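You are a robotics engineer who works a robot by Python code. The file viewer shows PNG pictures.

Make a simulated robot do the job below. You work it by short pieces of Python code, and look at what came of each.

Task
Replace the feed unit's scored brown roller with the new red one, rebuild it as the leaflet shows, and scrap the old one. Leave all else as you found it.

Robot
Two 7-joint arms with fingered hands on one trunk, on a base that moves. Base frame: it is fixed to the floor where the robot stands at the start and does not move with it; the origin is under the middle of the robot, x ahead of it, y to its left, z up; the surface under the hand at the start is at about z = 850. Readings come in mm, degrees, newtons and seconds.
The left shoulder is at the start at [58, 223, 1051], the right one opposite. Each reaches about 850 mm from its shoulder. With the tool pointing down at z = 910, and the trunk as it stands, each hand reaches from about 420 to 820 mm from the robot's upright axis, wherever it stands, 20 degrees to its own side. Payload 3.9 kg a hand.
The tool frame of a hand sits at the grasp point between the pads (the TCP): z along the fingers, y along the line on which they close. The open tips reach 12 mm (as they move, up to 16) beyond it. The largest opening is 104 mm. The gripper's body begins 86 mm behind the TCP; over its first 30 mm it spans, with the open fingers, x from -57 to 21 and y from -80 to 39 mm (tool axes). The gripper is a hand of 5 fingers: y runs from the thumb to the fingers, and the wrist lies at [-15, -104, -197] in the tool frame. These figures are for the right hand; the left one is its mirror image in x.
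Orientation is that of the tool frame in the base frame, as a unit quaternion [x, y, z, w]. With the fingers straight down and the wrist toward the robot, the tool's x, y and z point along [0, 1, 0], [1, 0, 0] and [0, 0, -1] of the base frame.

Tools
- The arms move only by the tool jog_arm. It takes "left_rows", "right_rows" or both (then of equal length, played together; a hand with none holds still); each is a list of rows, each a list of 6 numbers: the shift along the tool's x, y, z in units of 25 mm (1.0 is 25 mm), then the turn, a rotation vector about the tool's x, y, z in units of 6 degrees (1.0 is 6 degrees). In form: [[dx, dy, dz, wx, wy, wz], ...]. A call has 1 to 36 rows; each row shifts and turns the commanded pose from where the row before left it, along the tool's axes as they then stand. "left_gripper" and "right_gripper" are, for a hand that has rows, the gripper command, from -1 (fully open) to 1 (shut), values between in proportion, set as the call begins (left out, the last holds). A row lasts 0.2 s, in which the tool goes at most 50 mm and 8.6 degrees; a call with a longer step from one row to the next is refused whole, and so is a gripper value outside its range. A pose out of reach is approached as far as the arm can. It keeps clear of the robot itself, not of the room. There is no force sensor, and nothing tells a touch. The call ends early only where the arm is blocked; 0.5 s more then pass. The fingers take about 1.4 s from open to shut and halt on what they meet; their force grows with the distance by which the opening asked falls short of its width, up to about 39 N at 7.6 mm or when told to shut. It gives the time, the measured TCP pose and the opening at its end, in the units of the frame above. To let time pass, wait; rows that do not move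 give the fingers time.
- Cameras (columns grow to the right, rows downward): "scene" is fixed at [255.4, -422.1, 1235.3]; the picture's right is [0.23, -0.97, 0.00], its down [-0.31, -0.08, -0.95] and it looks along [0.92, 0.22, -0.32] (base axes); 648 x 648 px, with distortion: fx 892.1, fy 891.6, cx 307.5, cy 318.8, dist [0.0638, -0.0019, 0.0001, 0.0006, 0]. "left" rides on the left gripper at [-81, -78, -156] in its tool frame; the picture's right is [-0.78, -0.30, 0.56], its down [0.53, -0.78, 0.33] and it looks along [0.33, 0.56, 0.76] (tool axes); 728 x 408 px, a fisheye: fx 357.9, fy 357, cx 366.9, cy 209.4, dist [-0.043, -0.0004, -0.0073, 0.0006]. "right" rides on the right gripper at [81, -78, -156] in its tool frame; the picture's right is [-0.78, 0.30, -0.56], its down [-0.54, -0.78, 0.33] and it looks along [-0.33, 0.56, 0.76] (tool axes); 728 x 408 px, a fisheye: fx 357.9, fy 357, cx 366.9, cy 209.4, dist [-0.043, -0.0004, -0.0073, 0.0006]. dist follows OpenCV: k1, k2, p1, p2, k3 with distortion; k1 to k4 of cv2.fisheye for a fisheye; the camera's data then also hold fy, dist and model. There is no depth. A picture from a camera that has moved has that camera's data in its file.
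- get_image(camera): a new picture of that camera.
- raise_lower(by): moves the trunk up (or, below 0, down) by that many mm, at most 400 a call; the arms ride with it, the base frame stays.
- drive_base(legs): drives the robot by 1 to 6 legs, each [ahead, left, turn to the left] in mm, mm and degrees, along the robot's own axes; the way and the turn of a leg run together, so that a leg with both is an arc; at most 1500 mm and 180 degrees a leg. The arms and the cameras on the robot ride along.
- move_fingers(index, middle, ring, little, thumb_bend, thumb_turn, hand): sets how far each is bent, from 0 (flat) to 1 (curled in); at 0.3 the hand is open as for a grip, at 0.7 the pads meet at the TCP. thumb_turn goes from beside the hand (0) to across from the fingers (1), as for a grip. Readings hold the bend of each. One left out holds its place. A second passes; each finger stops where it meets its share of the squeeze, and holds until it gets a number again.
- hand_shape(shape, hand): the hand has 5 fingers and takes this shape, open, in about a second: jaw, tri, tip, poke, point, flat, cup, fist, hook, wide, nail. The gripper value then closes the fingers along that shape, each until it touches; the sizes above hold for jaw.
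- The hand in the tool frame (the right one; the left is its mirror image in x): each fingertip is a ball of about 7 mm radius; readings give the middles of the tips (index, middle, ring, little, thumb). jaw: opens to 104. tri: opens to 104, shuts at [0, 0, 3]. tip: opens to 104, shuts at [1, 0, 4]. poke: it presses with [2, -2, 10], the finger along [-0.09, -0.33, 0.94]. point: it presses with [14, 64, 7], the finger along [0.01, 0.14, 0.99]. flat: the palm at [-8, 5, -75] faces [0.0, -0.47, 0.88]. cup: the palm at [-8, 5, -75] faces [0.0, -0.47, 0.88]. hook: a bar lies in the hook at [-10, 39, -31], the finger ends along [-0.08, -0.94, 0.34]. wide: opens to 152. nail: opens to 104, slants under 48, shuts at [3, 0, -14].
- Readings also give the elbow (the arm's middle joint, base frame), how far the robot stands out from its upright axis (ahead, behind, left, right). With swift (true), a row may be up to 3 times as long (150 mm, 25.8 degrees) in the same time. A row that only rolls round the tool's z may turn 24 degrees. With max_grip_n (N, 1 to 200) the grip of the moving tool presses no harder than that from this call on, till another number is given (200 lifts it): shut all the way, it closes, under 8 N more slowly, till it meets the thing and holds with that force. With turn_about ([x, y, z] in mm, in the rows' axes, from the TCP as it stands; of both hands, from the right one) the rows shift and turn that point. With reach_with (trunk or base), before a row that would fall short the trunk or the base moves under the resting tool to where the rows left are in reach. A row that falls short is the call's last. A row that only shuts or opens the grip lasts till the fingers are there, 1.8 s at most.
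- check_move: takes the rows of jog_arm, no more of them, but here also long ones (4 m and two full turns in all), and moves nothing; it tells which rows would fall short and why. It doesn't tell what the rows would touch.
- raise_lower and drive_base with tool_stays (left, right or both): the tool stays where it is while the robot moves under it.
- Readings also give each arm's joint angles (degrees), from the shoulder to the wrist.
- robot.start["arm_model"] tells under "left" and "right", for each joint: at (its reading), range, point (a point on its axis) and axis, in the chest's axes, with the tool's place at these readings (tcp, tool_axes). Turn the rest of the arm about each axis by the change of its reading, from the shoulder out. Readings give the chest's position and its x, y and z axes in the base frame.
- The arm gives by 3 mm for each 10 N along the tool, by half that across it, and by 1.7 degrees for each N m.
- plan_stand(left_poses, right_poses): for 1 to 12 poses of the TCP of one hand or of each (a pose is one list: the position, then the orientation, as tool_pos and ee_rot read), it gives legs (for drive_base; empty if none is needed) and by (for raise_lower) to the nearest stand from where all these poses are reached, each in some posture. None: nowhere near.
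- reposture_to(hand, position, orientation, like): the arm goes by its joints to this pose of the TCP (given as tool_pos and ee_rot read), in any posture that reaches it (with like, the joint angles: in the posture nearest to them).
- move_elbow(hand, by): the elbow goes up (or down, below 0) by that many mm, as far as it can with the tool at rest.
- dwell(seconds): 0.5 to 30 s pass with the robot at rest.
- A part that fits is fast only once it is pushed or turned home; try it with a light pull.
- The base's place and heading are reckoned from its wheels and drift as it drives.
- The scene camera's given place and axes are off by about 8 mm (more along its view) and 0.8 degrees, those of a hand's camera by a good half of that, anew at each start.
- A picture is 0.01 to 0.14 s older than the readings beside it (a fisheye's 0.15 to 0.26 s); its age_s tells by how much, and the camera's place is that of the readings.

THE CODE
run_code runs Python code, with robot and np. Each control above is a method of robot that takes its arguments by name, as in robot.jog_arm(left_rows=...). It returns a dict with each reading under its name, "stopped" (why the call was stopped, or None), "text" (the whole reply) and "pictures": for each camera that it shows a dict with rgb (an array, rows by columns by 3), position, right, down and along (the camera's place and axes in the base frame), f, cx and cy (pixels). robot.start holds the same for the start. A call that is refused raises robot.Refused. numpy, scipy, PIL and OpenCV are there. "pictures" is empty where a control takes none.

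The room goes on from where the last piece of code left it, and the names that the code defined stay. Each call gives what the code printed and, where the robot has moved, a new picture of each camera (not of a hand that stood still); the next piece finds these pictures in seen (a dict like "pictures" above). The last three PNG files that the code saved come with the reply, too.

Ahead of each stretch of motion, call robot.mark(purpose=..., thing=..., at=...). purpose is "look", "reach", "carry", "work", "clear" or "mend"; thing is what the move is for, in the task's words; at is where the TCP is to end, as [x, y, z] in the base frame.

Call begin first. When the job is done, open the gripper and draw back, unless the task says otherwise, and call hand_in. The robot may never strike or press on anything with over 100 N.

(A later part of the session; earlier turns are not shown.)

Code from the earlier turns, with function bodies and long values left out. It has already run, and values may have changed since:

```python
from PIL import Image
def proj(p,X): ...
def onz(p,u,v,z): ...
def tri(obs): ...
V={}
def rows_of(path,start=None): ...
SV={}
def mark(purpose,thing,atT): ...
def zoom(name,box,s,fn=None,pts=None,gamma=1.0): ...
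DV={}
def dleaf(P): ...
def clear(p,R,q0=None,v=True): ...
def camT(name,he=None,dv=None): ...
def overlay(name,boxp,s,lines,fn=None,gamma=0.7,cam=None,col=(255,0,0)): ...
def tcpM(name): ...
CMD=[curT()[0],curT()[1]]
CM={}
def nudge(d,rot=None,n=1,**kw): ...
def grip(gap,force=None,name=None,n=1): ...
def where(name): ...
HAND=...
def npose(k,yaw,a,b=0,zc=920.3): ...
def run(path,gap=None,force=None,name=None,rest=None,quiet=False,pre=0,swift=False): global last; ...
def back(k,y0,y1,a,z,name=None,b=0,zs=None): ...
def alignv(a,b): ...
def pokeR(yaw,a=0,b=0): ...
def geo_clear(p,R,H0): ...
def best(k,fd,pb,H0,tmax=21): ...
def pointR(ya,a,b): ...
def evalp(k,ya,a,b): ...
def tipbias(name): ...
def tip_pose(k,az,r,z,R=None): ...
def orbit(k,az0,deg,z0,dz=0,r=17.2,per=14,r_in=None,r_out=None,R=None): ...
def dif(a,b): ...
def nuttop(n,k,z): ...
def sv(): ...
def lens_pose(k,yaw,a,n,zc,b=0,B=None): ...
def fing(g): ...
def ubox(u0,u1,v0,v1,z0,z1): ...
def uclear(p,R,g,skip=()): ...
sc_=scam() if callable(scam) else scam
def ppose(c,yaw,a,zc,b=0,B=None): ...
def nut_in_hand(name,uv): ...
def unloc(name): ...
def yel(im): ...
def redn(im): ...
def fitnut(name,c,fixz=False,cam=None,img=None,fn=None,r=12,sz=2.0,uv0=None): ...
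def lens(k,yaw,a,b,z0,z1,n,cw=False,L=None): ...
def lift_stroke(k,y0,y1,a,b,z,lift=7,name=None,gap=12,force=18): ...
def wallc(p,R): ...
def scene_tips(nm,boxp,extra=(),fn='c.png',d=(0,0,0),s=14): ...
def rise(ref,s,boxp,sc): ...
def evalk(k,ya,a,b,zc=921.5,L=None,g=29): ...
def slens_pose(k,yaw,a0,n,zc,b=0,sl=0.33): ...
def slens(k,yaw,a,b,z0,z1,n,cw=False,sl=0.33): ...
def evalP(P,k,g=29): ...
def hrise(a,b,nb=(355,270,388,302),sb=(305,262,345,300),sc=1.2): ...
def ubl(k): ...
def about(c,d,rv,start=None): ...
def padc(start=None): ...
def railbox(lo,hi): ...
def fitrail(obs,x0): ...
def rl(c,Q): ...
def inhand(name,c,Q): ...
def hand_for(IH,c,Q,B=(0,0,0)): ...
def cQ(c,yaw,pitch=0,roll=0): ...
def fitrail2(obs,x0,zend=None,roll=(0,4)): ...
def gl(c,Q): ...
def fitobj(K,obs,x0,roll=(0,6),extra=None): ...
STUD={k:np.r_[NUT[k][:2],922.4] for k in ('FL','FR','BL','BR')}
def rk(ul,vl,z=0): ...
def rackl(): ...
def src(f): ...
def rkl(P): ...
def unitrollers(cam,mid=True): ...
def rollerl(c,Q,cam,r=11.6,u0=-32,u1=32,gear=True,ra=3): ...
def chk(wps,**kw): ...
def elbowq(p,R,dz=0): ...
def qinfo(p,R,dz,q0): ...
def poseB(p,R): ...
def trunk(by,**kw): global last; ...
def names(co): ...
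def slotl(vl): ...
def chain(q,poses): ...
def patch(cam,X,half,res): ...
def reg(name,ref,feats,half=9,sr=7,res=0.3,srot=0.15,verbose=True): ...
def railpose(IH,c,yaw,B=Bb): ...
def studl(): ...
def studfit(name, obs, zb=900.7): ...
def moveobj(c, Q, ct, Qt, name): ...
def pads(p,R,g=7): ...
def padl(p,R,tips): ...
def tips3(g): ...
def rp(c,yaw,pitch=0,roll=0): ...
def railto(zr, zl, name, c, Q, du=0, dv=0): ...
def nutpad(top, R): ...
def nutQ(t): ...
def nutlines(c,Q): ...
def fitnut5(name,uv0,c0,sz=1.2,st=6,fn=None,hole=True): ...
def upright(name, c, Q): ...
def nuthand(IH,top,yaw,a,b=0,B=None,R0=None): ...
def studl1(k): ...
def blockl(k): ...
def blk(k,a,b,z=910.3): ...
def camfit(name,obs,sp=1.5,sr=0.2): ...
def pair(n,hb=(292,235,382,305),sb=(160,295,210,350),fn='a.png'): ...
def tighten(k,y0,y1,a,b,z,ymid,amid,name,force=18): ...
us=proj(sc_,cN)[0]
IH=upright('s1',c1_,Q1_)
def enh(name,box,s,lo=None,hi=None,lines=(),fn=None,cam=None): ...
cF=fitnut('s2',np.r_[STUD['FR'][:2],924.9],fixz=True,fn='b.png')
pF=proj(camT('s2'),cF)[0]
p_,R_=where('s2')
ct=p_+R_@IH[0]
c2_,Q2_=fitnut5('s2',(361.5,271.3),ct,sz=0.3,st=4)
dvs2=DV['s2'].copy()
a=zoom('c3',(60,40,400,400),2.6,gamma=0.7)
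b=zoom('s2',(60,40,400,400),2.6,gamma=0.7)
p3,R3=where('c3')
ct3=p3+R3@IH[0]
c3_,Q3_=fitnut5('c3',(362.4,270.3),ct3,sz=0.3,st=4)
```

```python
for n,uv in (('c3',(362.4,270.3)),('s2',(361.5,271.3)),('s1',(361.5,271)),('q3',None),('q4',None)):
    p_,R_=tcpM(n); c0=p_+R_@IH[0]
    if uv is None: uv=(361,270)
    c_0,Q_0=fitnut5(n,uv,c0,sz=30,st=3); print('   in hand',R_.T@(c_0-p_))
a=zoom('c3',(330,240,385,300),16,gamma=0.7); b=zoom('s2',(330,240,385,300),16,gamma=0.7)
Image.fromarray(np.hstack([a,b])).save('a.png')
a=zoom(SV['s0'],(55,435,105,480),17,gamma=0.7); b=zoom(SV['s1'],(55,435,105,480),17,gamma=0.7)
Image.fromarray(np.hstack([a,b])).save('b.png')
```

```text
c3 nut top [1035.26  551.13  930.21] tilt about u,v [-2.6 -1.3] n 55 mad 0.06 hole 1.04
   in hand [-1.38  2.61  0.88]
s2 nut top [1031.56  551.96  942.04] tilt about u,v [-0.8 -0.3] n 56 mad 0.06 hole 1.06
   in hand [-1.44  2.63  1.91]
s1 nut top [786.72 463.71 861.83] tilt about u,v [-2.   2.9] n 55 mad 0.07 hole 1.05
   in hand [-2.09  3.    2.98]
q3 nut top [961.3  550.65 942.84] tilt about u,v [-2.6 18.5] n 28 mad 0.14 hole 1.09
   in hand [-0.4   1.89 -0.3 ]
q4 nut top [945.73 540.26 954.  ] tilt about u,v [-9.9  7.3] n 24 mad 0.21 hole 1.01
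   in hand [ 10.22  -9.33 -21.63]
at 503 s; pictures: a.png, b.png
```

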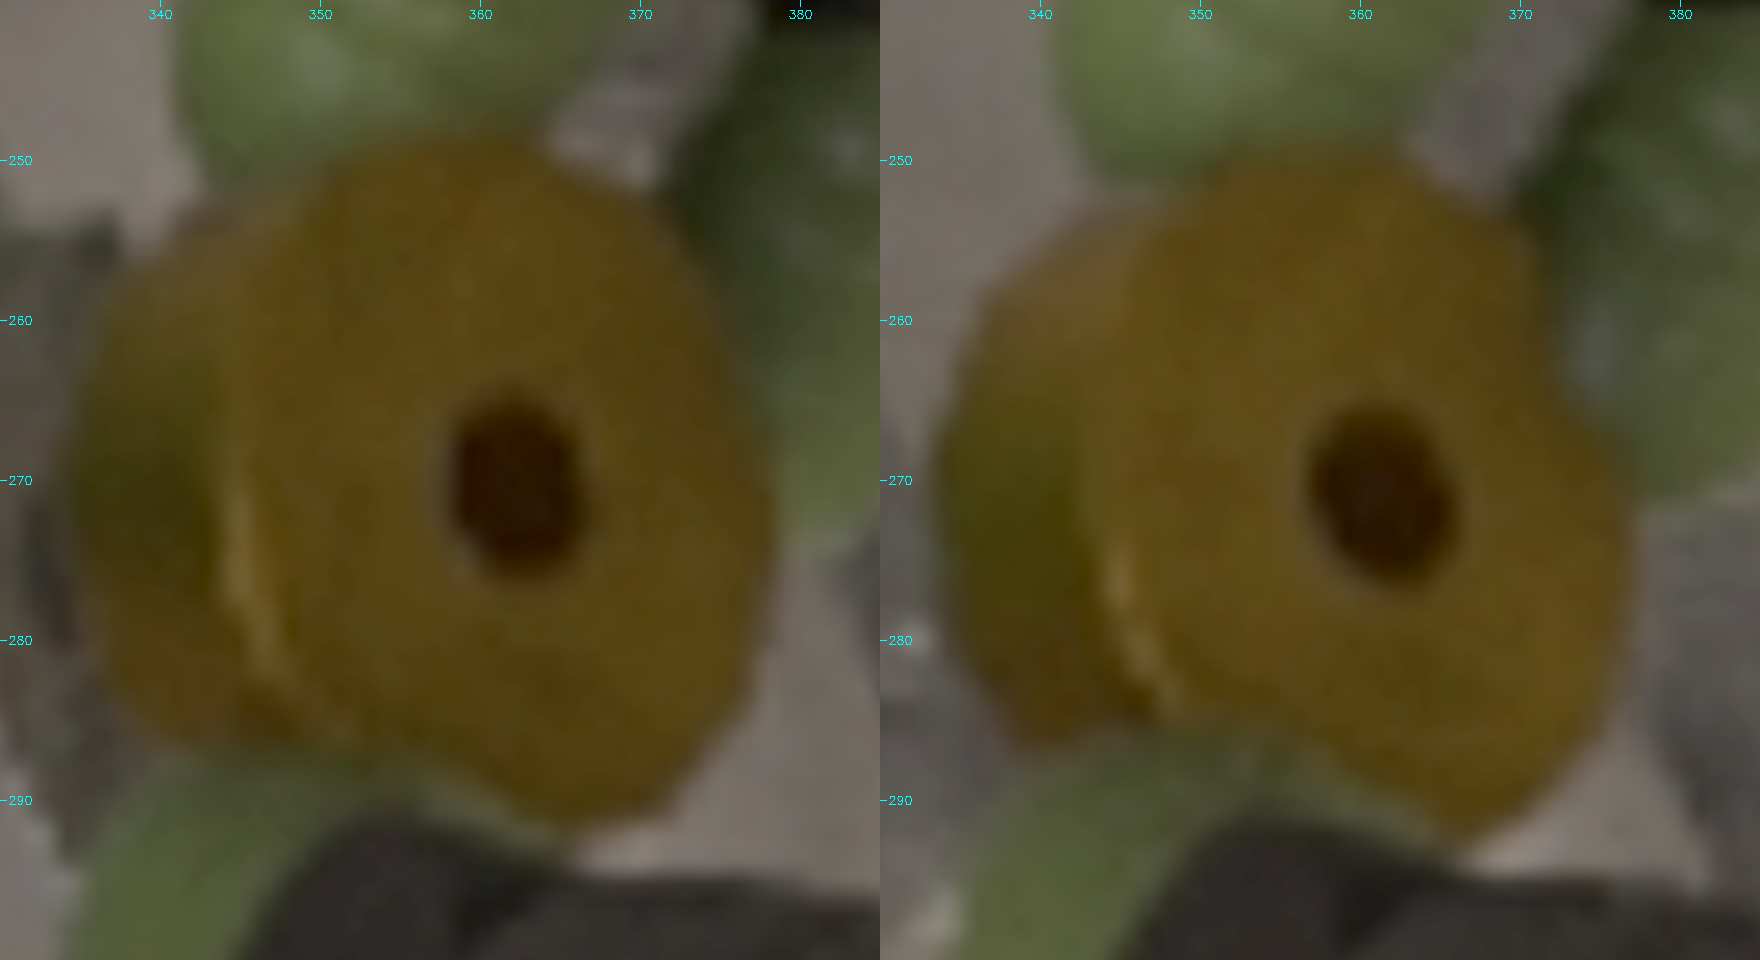

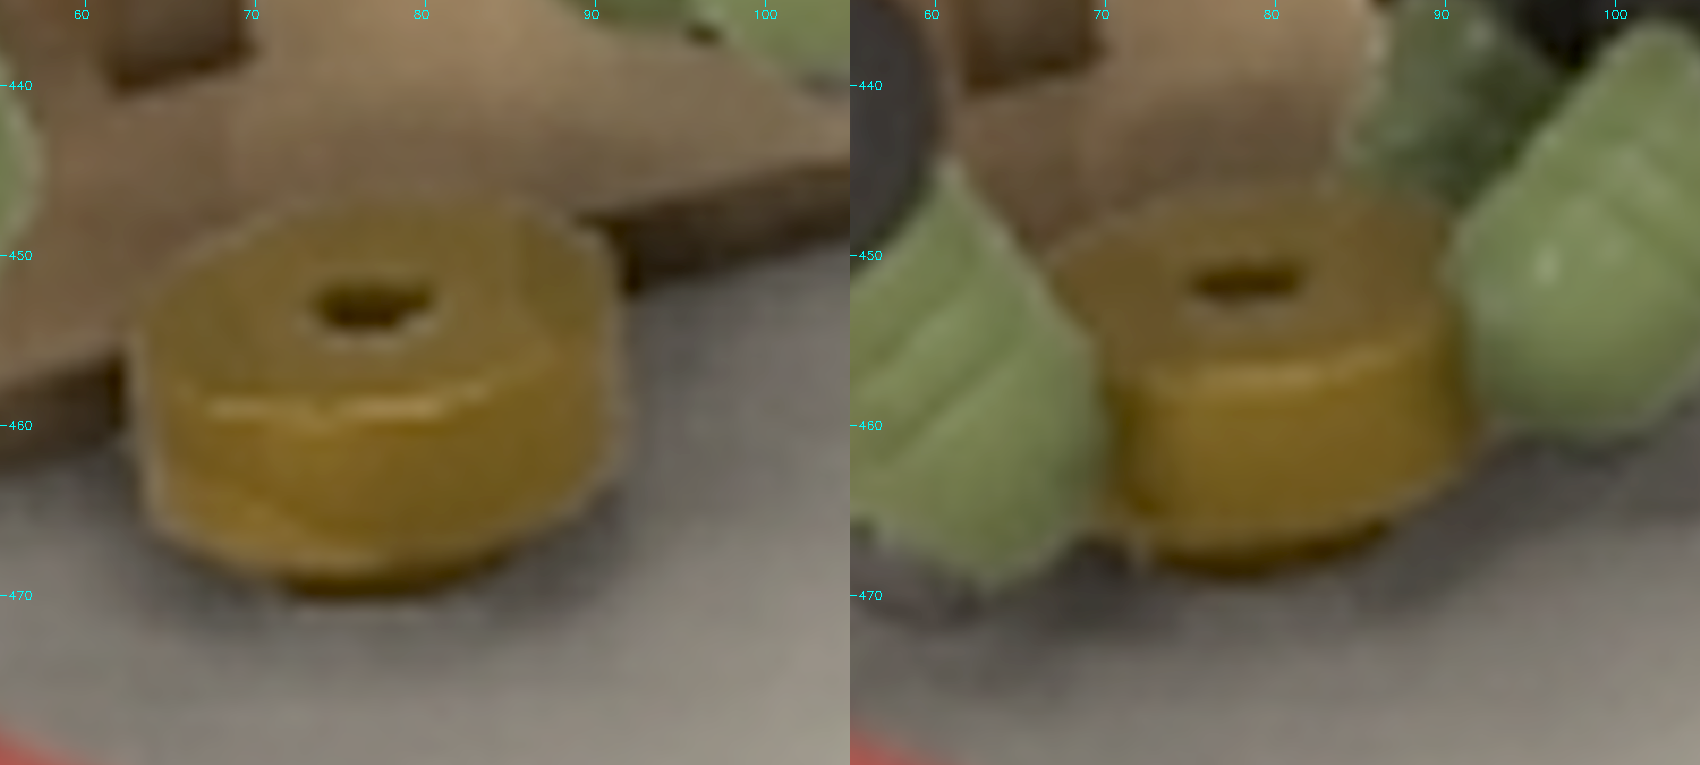

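```python
d=np.array([78.5-76.8,451.8-453.0])
X1,res=tri([(camT('s1'),361.5,271.3),(sc_,*(us+d))]); print(X1,res)
p1,R1=tcpM('s1'); ih=R1.T@(X1-p1); print(ih)
p_,R_=tcpM('s2'); ct=p_+R_@ih; print(ct, 'to stud',STUD['BR'][:2]-ct[:2])
```

```text
[786.06 464.43 862.66] [array([-0.2,  0.3]), array([ 0.2, -0.2])]
[-1.55  2.34  2.02]
[1031.38  551.7   941.95] to stud [ 1.48 -0.2 ]
at 503 s; pictures: none, as the robot has not moved
```

```python
nudge((1.4,-0.25,-3),n=2,name='s3',rest=3)
enh('s3',(295,245,355,310),16,45,135,(),'a.png')
cF=fitnut('s3',np.r_[STUD['FR'][:2],924.9],fixz=True); print(cF-np.r_[STUD['FR'][:2],924.9])
off,rot=reg('s3','s2',[(172,188,943.5),(188,221,943.5),(297,139,943.5),(310,165,943.5),(316,302,892),(246,354,924.9),(310,270,910.3),(326,281,912)])
p_,R_=where('s3'); ct=p_+R_@IH[0]; c3_,Q3_=fitnut5('s3',(361.5,271.3),ct,sz=0.3,st=4); print('to stud',STUD['BR'][:2]-c3_[:2],'bottom',c3_-14.6*Q3_[:,2])
enh('s3',(295,245,355,310),16,45,135,blockl('BR')+studl(),'b.png');
```

```text
t 503.7 TCP [1030.07  552.64  940.7 ] yaw/roll/pitch [29.89 -6.98 -8.57] gap 18.1 stopped None
  q [-30.0, 121.2, -15.5, 89.0, 62.0, -17.9, 69.3] elbow [ 739.45  368.68 1329.1 ] chest [ 244.71  546.37 1198.7 ]
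  tips [[9.4, 15.4, 4.1], [-9.0, 15.2, 3.7], [-25.1, -3.7, -66.2], [-36.8, -5.6, -71.0], [-0.1, -16.0, 2.0]] [0.63, 0.65, 1.0, 1.0, 0.63, 1.0]
  read-cmd [-0.53 -0.54  1.77] [ 0.25 -0.26  0.23]
s3 nut top at [957.1  550.67 924.9 ] n 63 mad 0.14
[-0.16 -1.43  0.  ]
  skip (326, 281, 912) 0.78
reg 7 dv [ 0.01  1.09  0.31  0.05 -0.05 -0.1 ] res px [-0.   0.   0.  -0.  -0.  -0.   0.1  0.1 -0.1 -0.1 -0.2  0.   0.3  0.1]
  ref-now [-1.8  -1.51  2.4 ] [ 0.12  0.07 -0.01]
s3 true [1030.12  553.64  941.09] [29.78 -6.95 -8.61] true-cmd [-0.48  0.46  2.15] [ 0.3  -0.31  0.13]
s3 nut top [1033.31  553.45  939.66] tilt about u,v [-0.9 -0.5] n 55 mad 0.05 hole 1.05
to stud [-0.45 -1.95] bottom [1033.44  553.23  925.06]
at 504 s; pictures: scene, a.png, b.png
```

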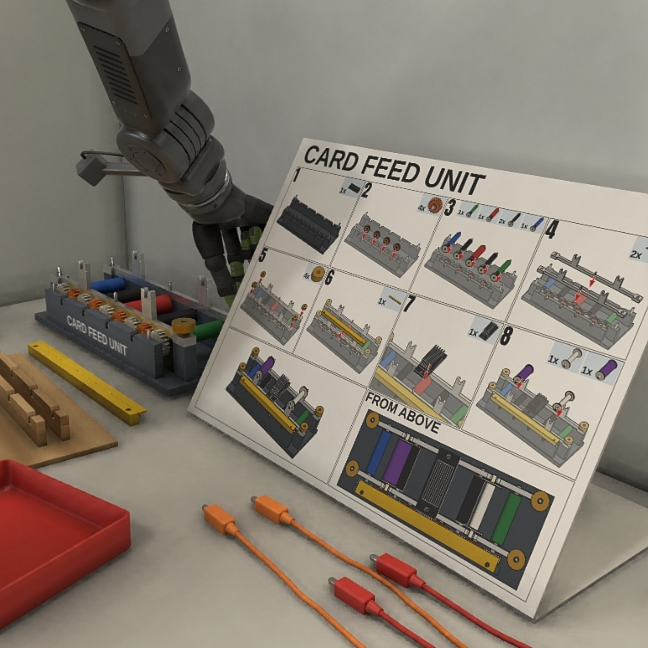

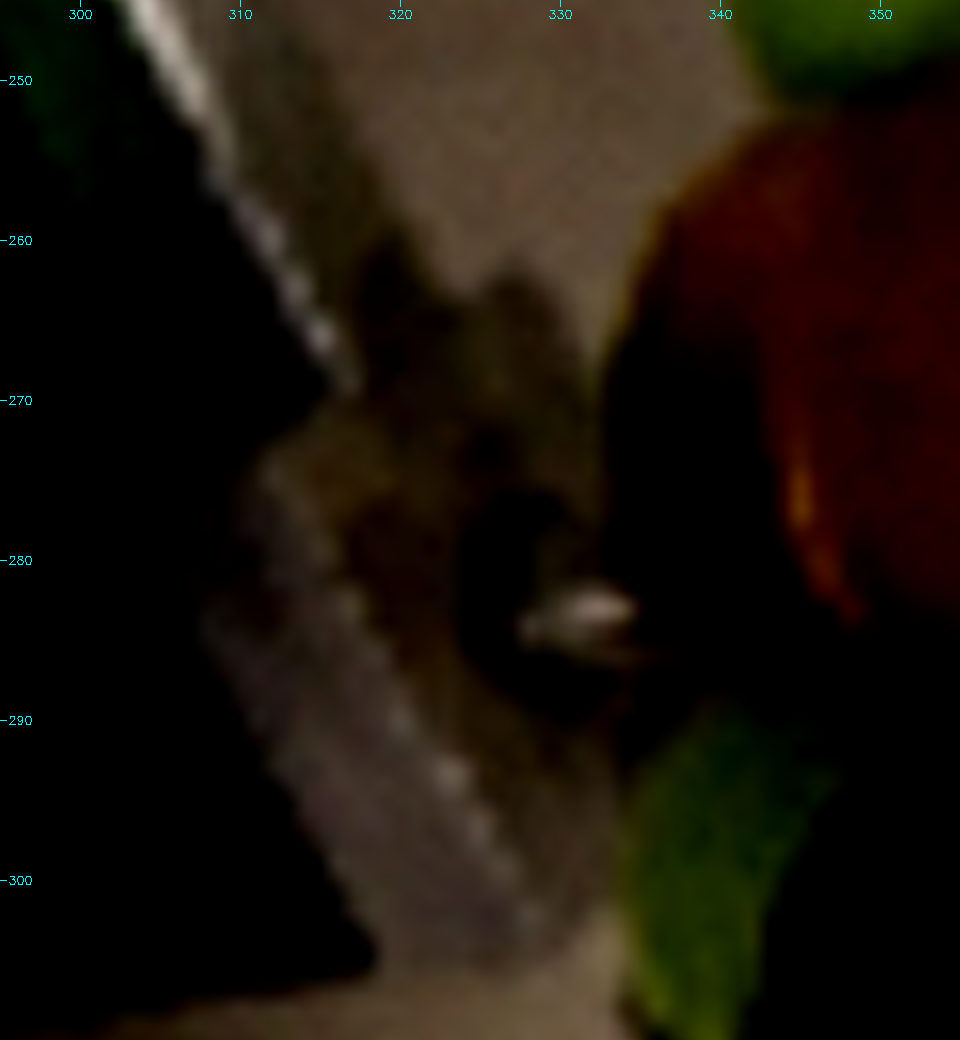

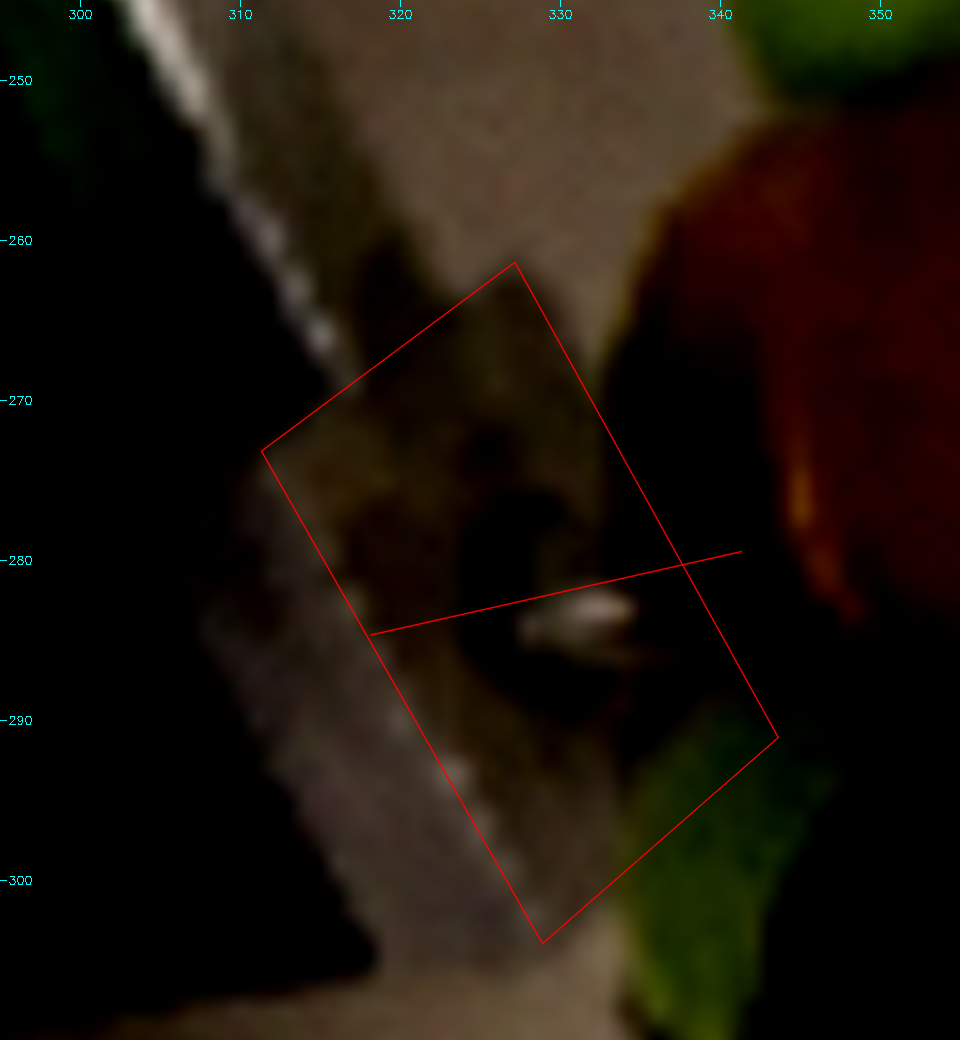

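```python
def brcheck(n):
    off,rot=reg(n,'s2',[(172,188,943.5),(188,221,943.5),(297,139,943.5),(310,165,943.5),(316,302,892),(246,354,924.9),(310,270,910.3)],verbose=False)
    p_,R_=where(n); ct=p_+R_@IH[0]; c_0,Q_0=fitnut5(n,proj(camT(n),ct)[0],ct,sz=0.3,st=4); b_=c_0-14.6*Q_0[:,2]; print('bottom',b_.round(2),'to stud',(STUD['BR'][:2]-b_[:2]).round(2),'in hand',(R_.T@(c_0-p_)).round(2)); return c_0,Q_0
nudge((-0.55,-1.75,-1),n=1,name='s4',rest=3)
brcheck('s4');
```

```text
t 504.8 TCP [1030.6   551.18  938.3 ] yaw/roll/pitch [30.04 -6.95 -8.46] gap 18.1 stopped None
  q [-30.3, 121.5, -16.0, 89.3, 60.4, -17.3, 71.3] elbow [ 739.54  372.4  1330.4 ] chest [ 244.41  547.14 1199.4 ]
  tips [[9.4, 15.4, 4.1], [-9.0, 15.2, 3.7], [-25.1, -3.7, -66.2], [-36.8, -5.6, -71.0], [-0.1, -16.0, 2.0]] [0.63, 0.65, 1.0, 1.0, 0.63, 1.0]
  read-cmd [ 0.55 -0.25  0.37] [ 0.26 -0.14  0.38]
s4 true [1029.24  552.14  939.96] [29.78 -6.94 -8.49] true-cmd [-0.8   0.71  2.02] [ 0.31 -0.19  0.13]
s4 nut top [1032.47  551.95  938.52] tilt about u,v [-1. -0.] n 56 mad 0.06 hole 1.05
bottom [1032.48  551.7   923.92] to stud [ 0.38 -0.19] in hand [-1.44  2.61  1.9 ]
at 505 s; pictures: scene
```

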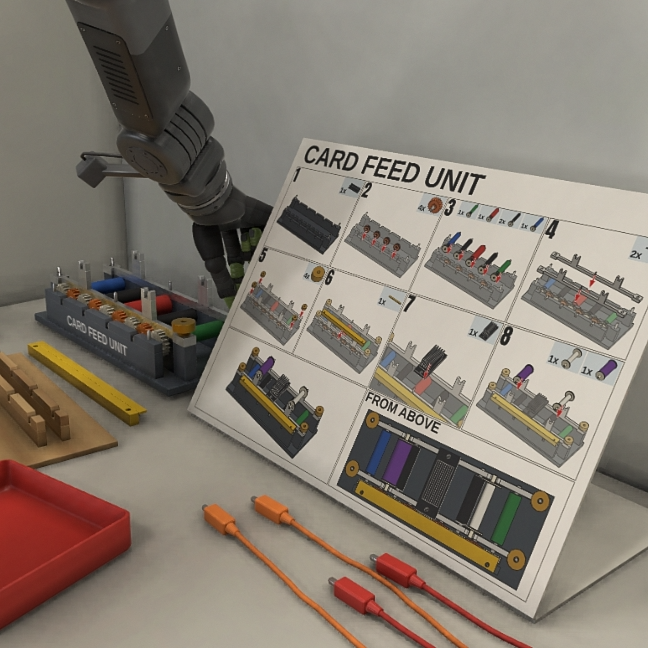

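```python
run([(CMD[0]+np.array(d),CMD[1]) for d in ((0.3,-0.2,-1.2),(0.3,-0.2,-3.2),(0.3,-0.2,-5.5))],name='s5',rest=2)
brcheck('s5');
Image.fromarray(np.hstack([zoom(n,(300,225,400,320),8,gamma=0.7) for n in ('s4','s5')])).save('a.png')
```

```text
t 505.9 TCP [1030.14  550.25  933.6 ] yaw/roll/pitch [30.04 -6.95 -8.46] gap 17.4 stopped None
  q [-30.9, 120.5, -15.2, 88.9, 59.2, -17.8, 71.6] elbow [ 738.12  368.49 1327.7 ] chest [ 244.49  547.2  1199.4 ]
  tips [[7.8, 14.9, 2.6], [-8.5, 13.8, 3.3], [-25.1, -3.7, -66.2], [-36.8, -5.6, -71.0], [-0.5, -16.2, 2.7]] [0.64, 0.65, 1.0, 1.0, 0.64, 1.0]
  read-cmd [-0.2  -0.97  1.17] [ 0.26 -0.14  0.38]
s5 true [1029.91  550.71  935.09] [29.75 -7.14 -8.57] true-cmd [-0.44 -0.52  2.66] [ 0.12 -0.28  0.07]
s5 nut top [1032.93  550.2   933.66] tilt about u,v [0.5 0.5] n 52 mad 0.06 hole 1.06
bottom [1032.79  550.33  919.06] to stud [0.07 1.17] in hand [-1.62  2.27  1.91]
at 506 s; pictures: scene, right, a.png
```

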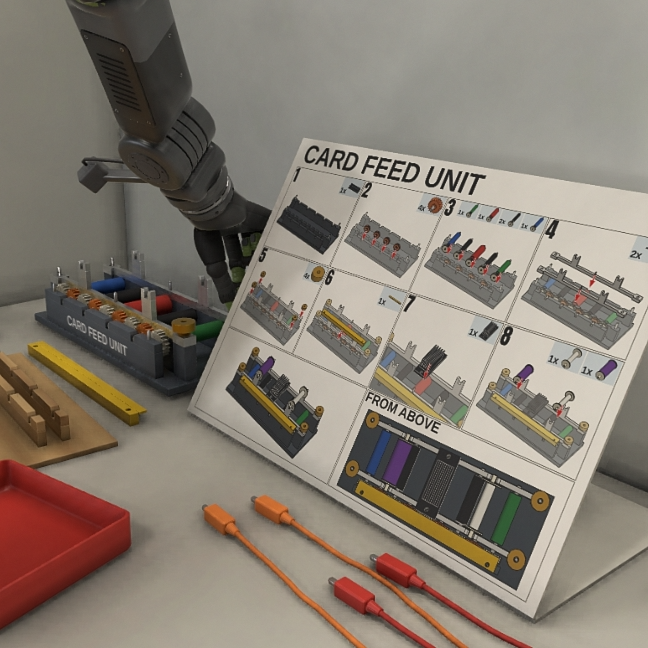

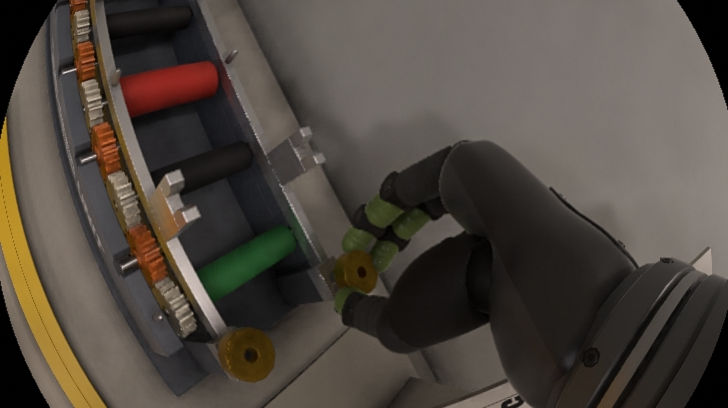

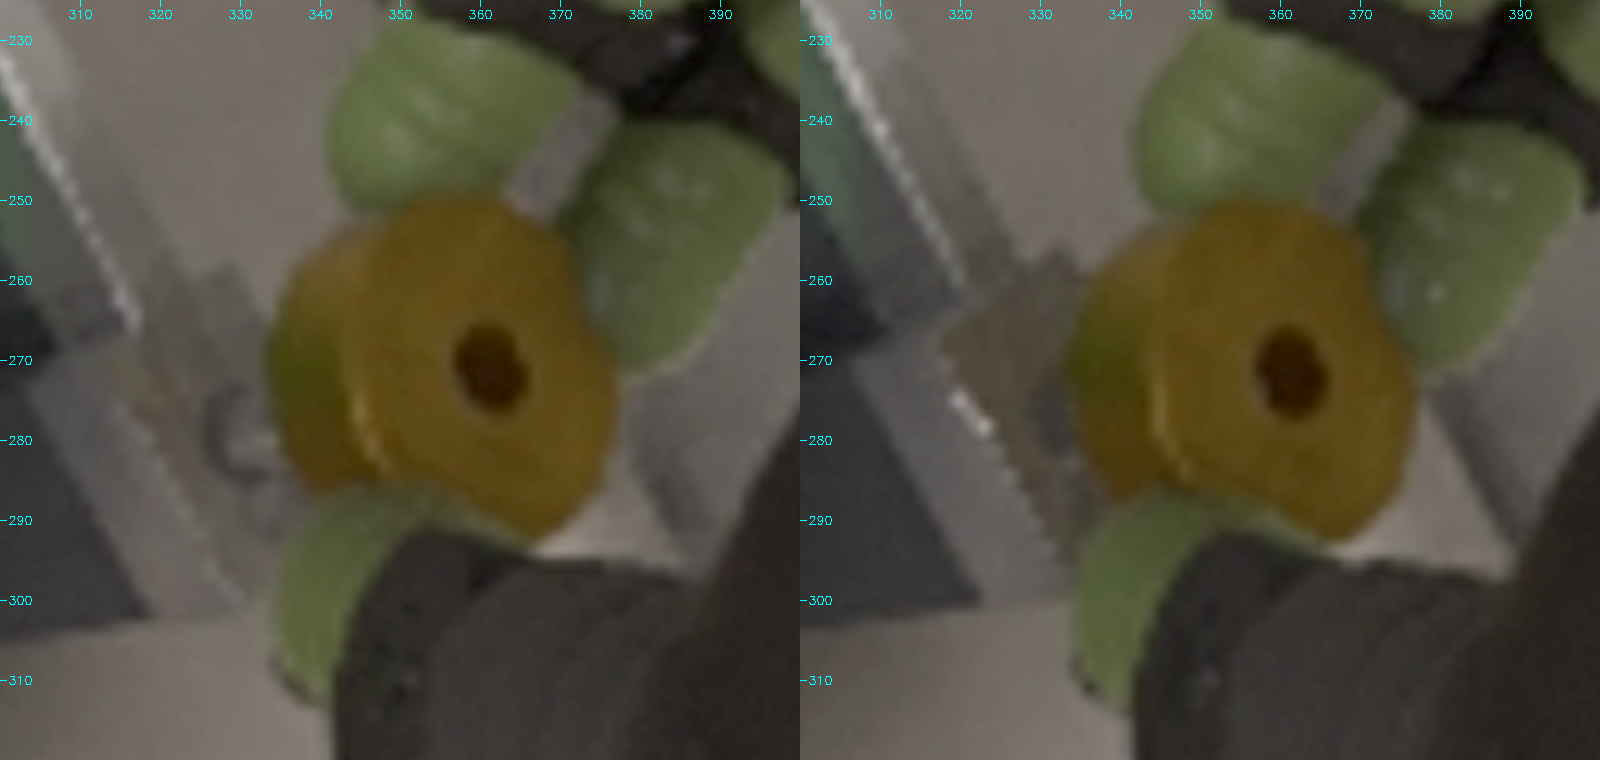

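```python
run([(CMD[0]+np.array(d),CMD[1]) for d in ((0,-0.4,-2),(0,-0.5,-4.3),(0,-0.5,-6.5))],name='s6',rest=2)
c6,Q6=brcheck('s6');
Image.fromarray(np.hstack([zoom(n,(300,225,400,320),8,gamma=0.7) for n in ('s5','s6')])).save('a.png')
```

```text
t 507.3 TCP [1030.31  549.15  929.1 ] yaw/roll/pitch [30.04 -6.95 -8.46] gap 17.6 stopped None
  q [-31.9, 119.4, -14.0, 88.5, 58.1, -18.2, 71.9] elbow [ 744.58  368.84 1321.8 ] chest [ 244.44  547.28 1199.4 ]
  tips [[9.4, 16.3, 4.1], [-9.1, 15.1, 3.5], [-25.1, -3.7, -66.2], [-36.8, -5.6, -71.0], [-0.8, -15.6, 2.2]] [0.63, 0.64, 1.0, 1.0, 0.64, 1.0]
  read-cmd [-0.04 -1.58  3.17] [ 0.26 -0.14  0.38]
s6 true [1030.24  551.11  929.53] [29.61 -7.02 -8.6 ] true-cmd [-0.11  0.38  3.59] [ 0.25 -0.33 -0.05]
s6 nut top [1034.09  550.69  928.1 ] tilt about u,v [-0.   3.3] n 49 mad 0.08 hole 1.05
bottom [1033.24  550.68  913.53] to stud [-0.38  0.83] in hand [-1.93  3.04  2.02]
at 507 s; pictures: scene, right, a.png
```

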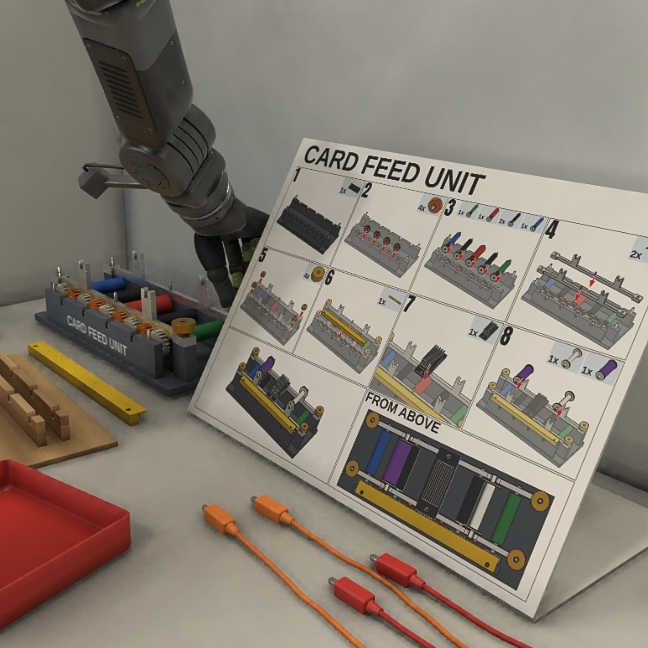

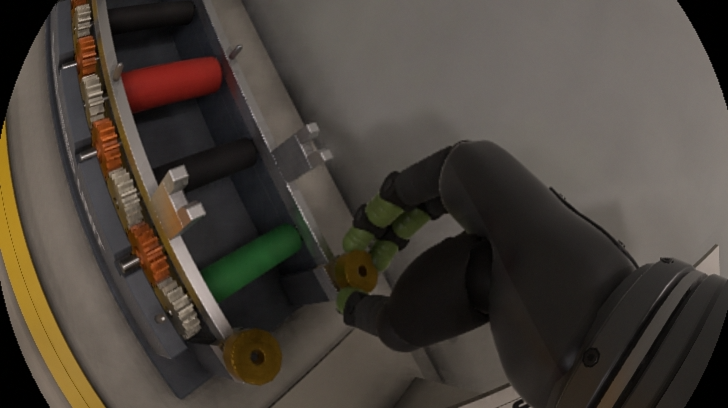

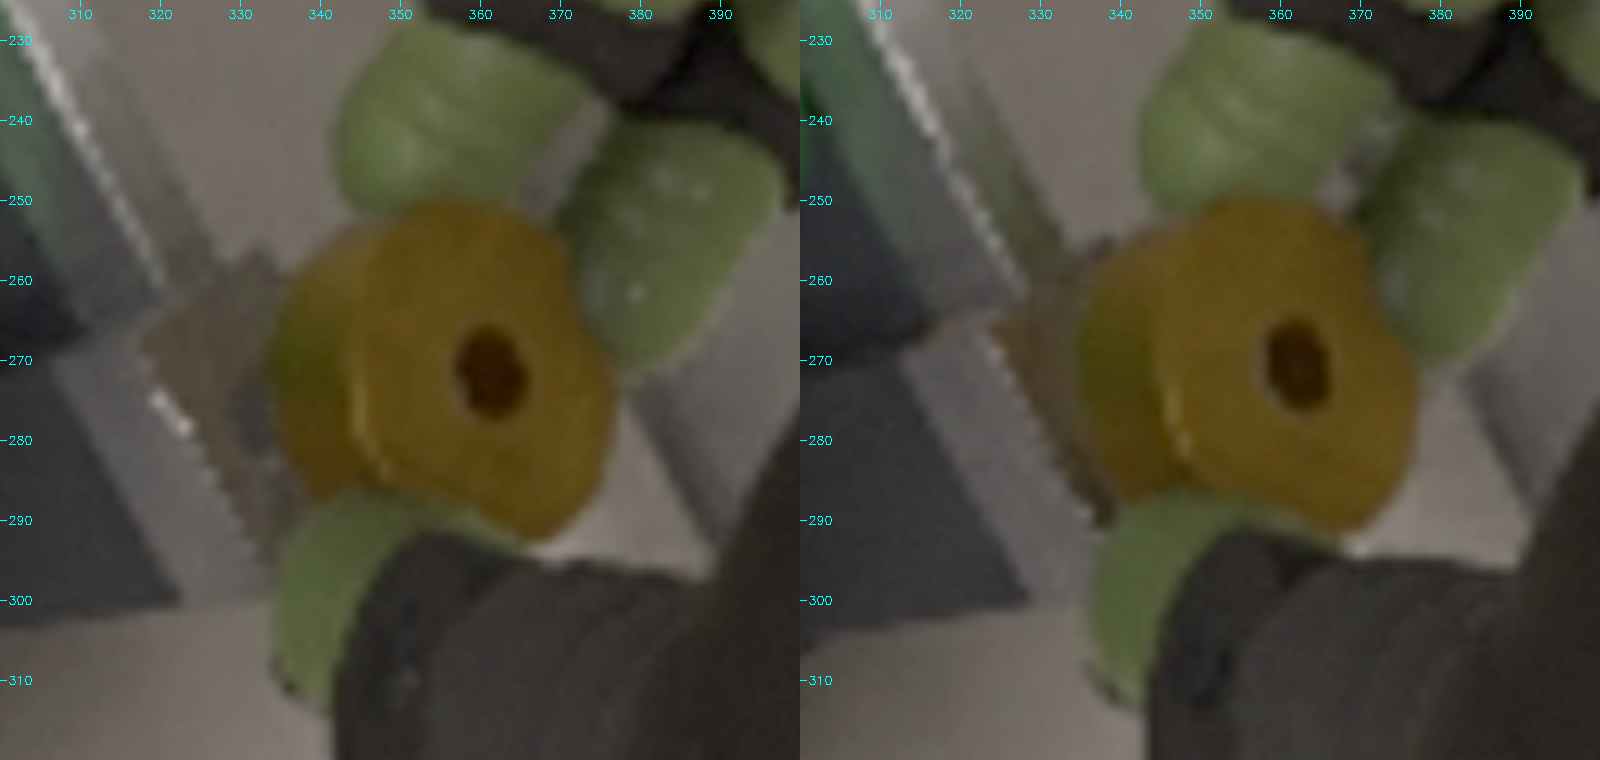

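```python
ax=np.array([1033.1,550.7,925.])
mark('work','thumb nut on back right stud: screw down',npose('BR',3,-12,0,921)[0])
s_=np.r_[0.5,np.ones(5),0.5].cumsum(); s_/=s_[-1]
P=[about(ax,(0,0,-0.3*t),(0,0,-49*t)) for t in s_]
for p,R in P[::3]: clear(p,R)
run(P,name='s7',rest=2)
Image.fromarray(np.hstack([zoom(n,(300,225,400,320),8,gamma=0.7) for n in ('s6','s7')])).save('a.png')
where('s7')
```

```text
p [1030.36  550.93  925.91] q [-35. 120. -11.  88.  59. -22.  75.] err 0.0 elb [ 744.  371. 1317.] leaf hand 16 arm 87 wall 31
p [1030.7   552.04  925.76] q [-44. 128.  -5.  86.  69. -38.  93.] err 0.0 elb [ 750.  424. 1324.] leaf hand 24 arm 107 wall 26
p [1031.32  552.8   925.63] q [-52. 134.  -1.  78.  85. -49. 100.] err 0.0 elb [ 753.  470. 1318.] leaf hand 19 arm 121 wall 23
t 509.2 TCP [1031.01  551.11  928.2 ] yaw/roll/pitch [-19.91 -10.81   0.05] gap 16.4 stopped None
  q [-51.4, 128.1, 5.9, 79.3, 78.7, -54.6, 99.5] elbow [ 756.47  442.86 1310.3 ] chest [ 244.54  547.48 1200.8 ]
  tips [[7.7, 15.1, 4.8], [-8.3, 14.0, 3.9], [-25.1, -3.7, -66.2], [-36.8, -5.6, -71.0], [-1.9, -15.8, 2.8]] [0.64, 0.65, 1.0, 1.0, 0.63, 1.0]
  read-cmd [-0.3  -1.69  2.57] [ 0.19 -0.06 -0.07]
s7 true [1031.01  551.11  928.2 ] [-19.91 -10.81   0.05] true-cmd [-0.3  -1.69  2.57] [ 0.19 -0.06 -0.07]
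at 509 s; pictures: scene, right, a.png
```

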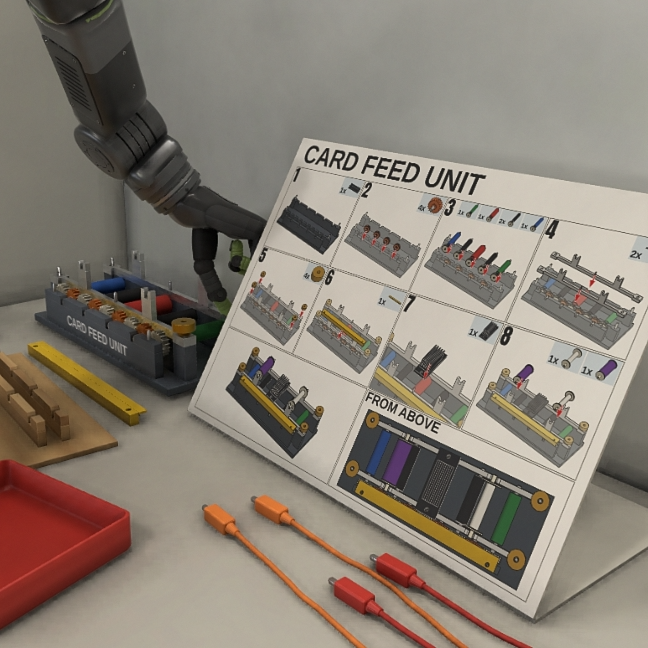

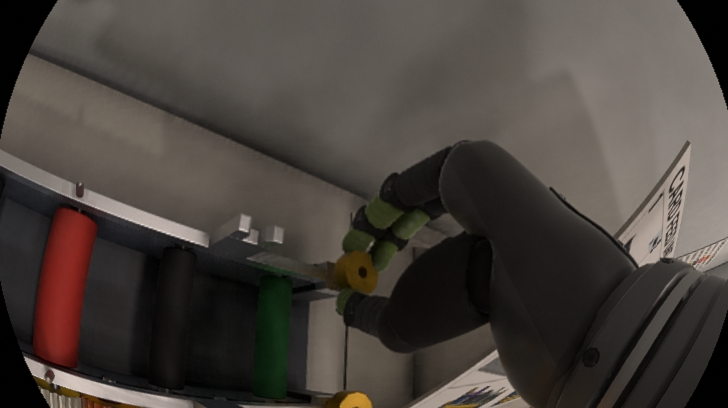

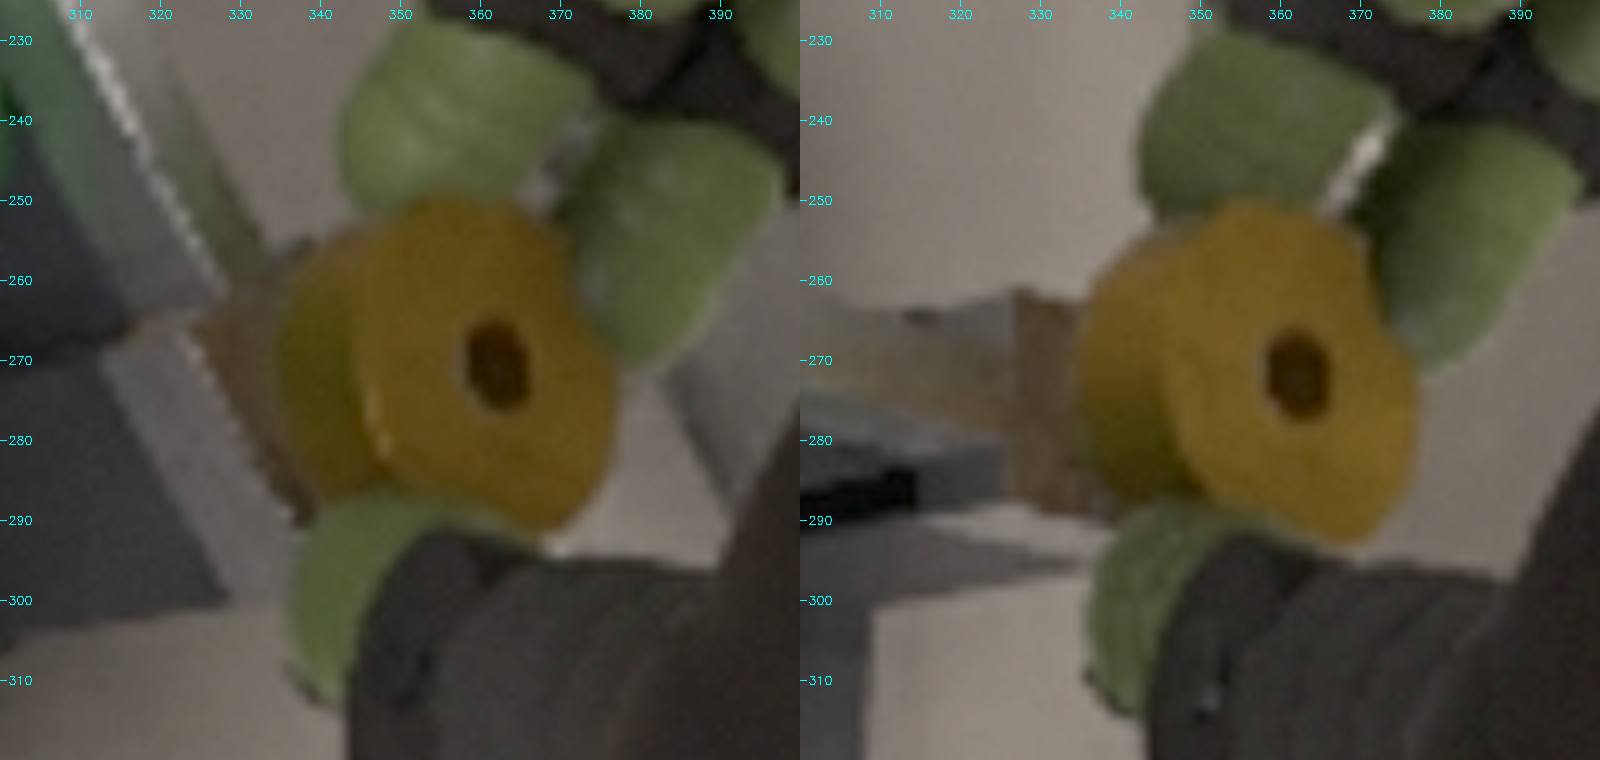

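```python
def brheight(n,obs,uv):
    camfit(n,obs); p_,R_=where(n)
    c_0=fitnut(n,np.r_[STUD['BR'][:2],926],fixz=True,uv0=uv); u_=proj(camT(n),c_0)[0]
    zs=np.arange(920,935,0.05); d=[np.linalg.norm(onz(camT(n),*u_,z)[:2]-STUD['BR'][:2]) for z in zs]; i=int(np.argmin(d)); print(n,'hole px',u_.round(1),'height on axis %.2f miss %.2f'%(zs[i],d[i]))
brheight('s7',[(blk('BR',7.5,10.7),(326.5,261)),(blk('BR',-7.5,10.7),(325.5,288.5))],(362.3,271.8))
a=enh('s7',(300,240,390,310),10,30,150,blockl('BR')); b=enh('c0',(300,240,390,310),10,30,150,blockl('BR'))
Image.fromarray(np.hstack([a,b])).save('a.png')
a=enh('c1',(300,240,410,320),8,30,150,blockl('BR')); b=enh('c2',(300,240,410,320),8,30,150,blockl('BR'))
Image.fromarray(np.hstack([a,b])).save('b.png')
```

```text
dv [ 1.58  1.09 -1.26  0.1  -0.05  0.06] [ 0.1  0.5 -0.2 -0.6]
s7 true [1032.85  552.46  926.77] [-19.85 -10.71  -0.01] true-cmd [ 1.53 -0.33  1.14] [ 0.29 -0.11 -0.01]
s7 nut top at [1034.    550.04  926.  ] n 53 mad 0.09
s7 hole px [362.1 272.2] height on axis 927.70 miss 0.56
at 509 s; pictures: a.png, b.png
```

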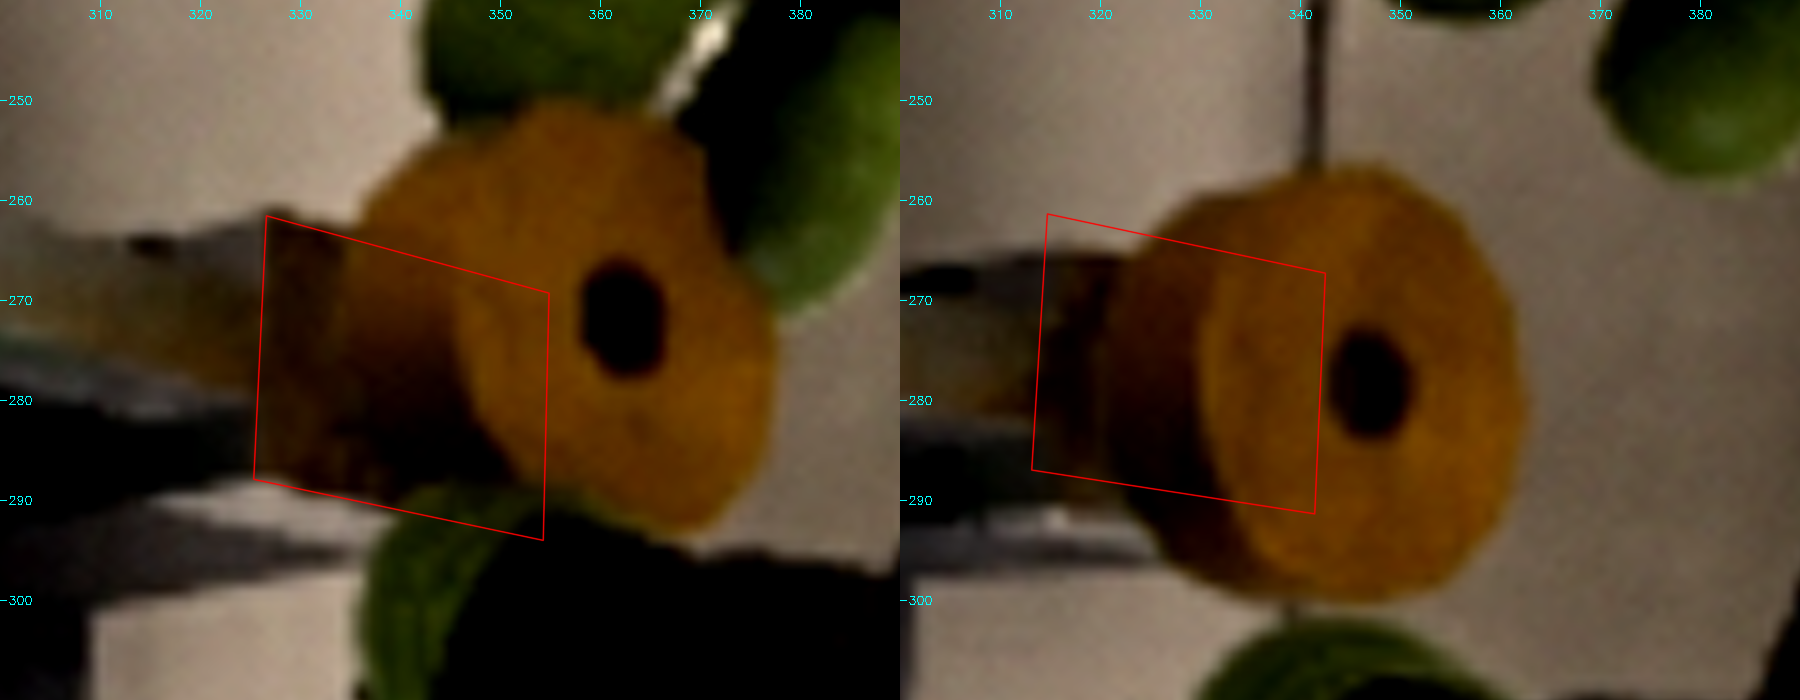

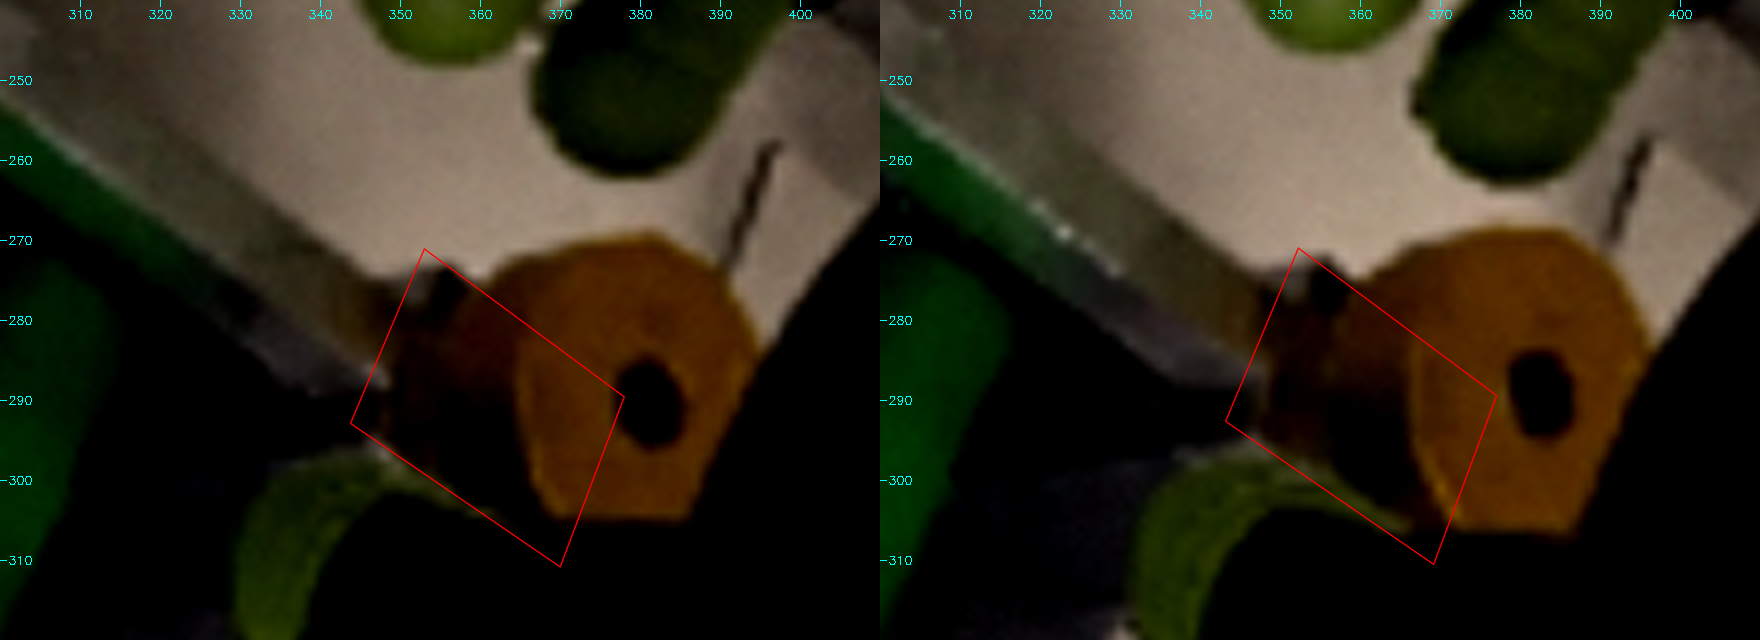

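```python
BN=np.array([0.8,-0.2,1.8])
grip(29,n=1)
P=slens('BR',3,-12,0,923.2,922.2,3,cw=True)[2:]
pre=[lens_pose('BR',y,-11.5,(0,yy),923.2) for y,yy in ((-14,1),(-6.5,1.5),(0.5,4))]
P=pre+P; print(len(P))
m=[np.linalg.norm(r[3:])*6 for r in np.array(rows_of(P,start=CMD))]; print(max(m))
print(min((dleaf(HAND[:,:3]@R.T+p)-HAND[:,3]).min() for p,R in P))
run(P,name='s8',rest=2)
enh('s8',(300,240,410,320),10,30,170,blockl('BR'),'a.png');
```

```text
t 510.8 TCP [1032.7   552.89  926.2 ] yaw/roll/pitch [-19.54 -10.72  -0.05] gap 28.8 stopped None
  q [-51.5, 128.2, 5.9, 79.2, 78.6, -54.3, 99.3] elbow [ 755.43  446.28 1306.3 ] chest [ 244.46  547.42 1201.4 ]
  tips [[7.9, 21.2, 3.7], [-9.4, 22.3, 3.6], [-24.8, -6.4, -57.0], [-36.5, -9.0, -60.9], [-0.8, -21.8, 2.2]] [0.59, 0.59, 0.96, 0.97, 0.59, 1.0]
  read-cmd [1.38 0.09 0.57] [ 0.28 -0.09  0.3 ]
34
7.5
21.58810458815519
t 518.1 TCP [1033.02  568.85  927.9 ] yaw/roll/pitch [ 2.79 -6.3  -0.61] gap 27.9 stopped None
  q [-43.6, 121.1, 3.1, 82.9, 73.4, -39.6, 81.2] elbow [ 754.54  398.96 1305.9 ] chest [ 245.13  547.16 1199.7 ]
  tips [[7.9, 21.2, 3.7], [-9.4, 22.3, 3.6], [-25.2, -7.3, -55.0], [-36.5, -9.0, -60.9], [0.9, -21.1, 3.2]] [0.59, 0.59, 0.95, 0.96, 0.6, 1.0]
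  read-cmd [-0.25 -0.56  2.09] [ 0.08 -0.3   0.22]
at 518 s; pictures: scene, right, a.png
```

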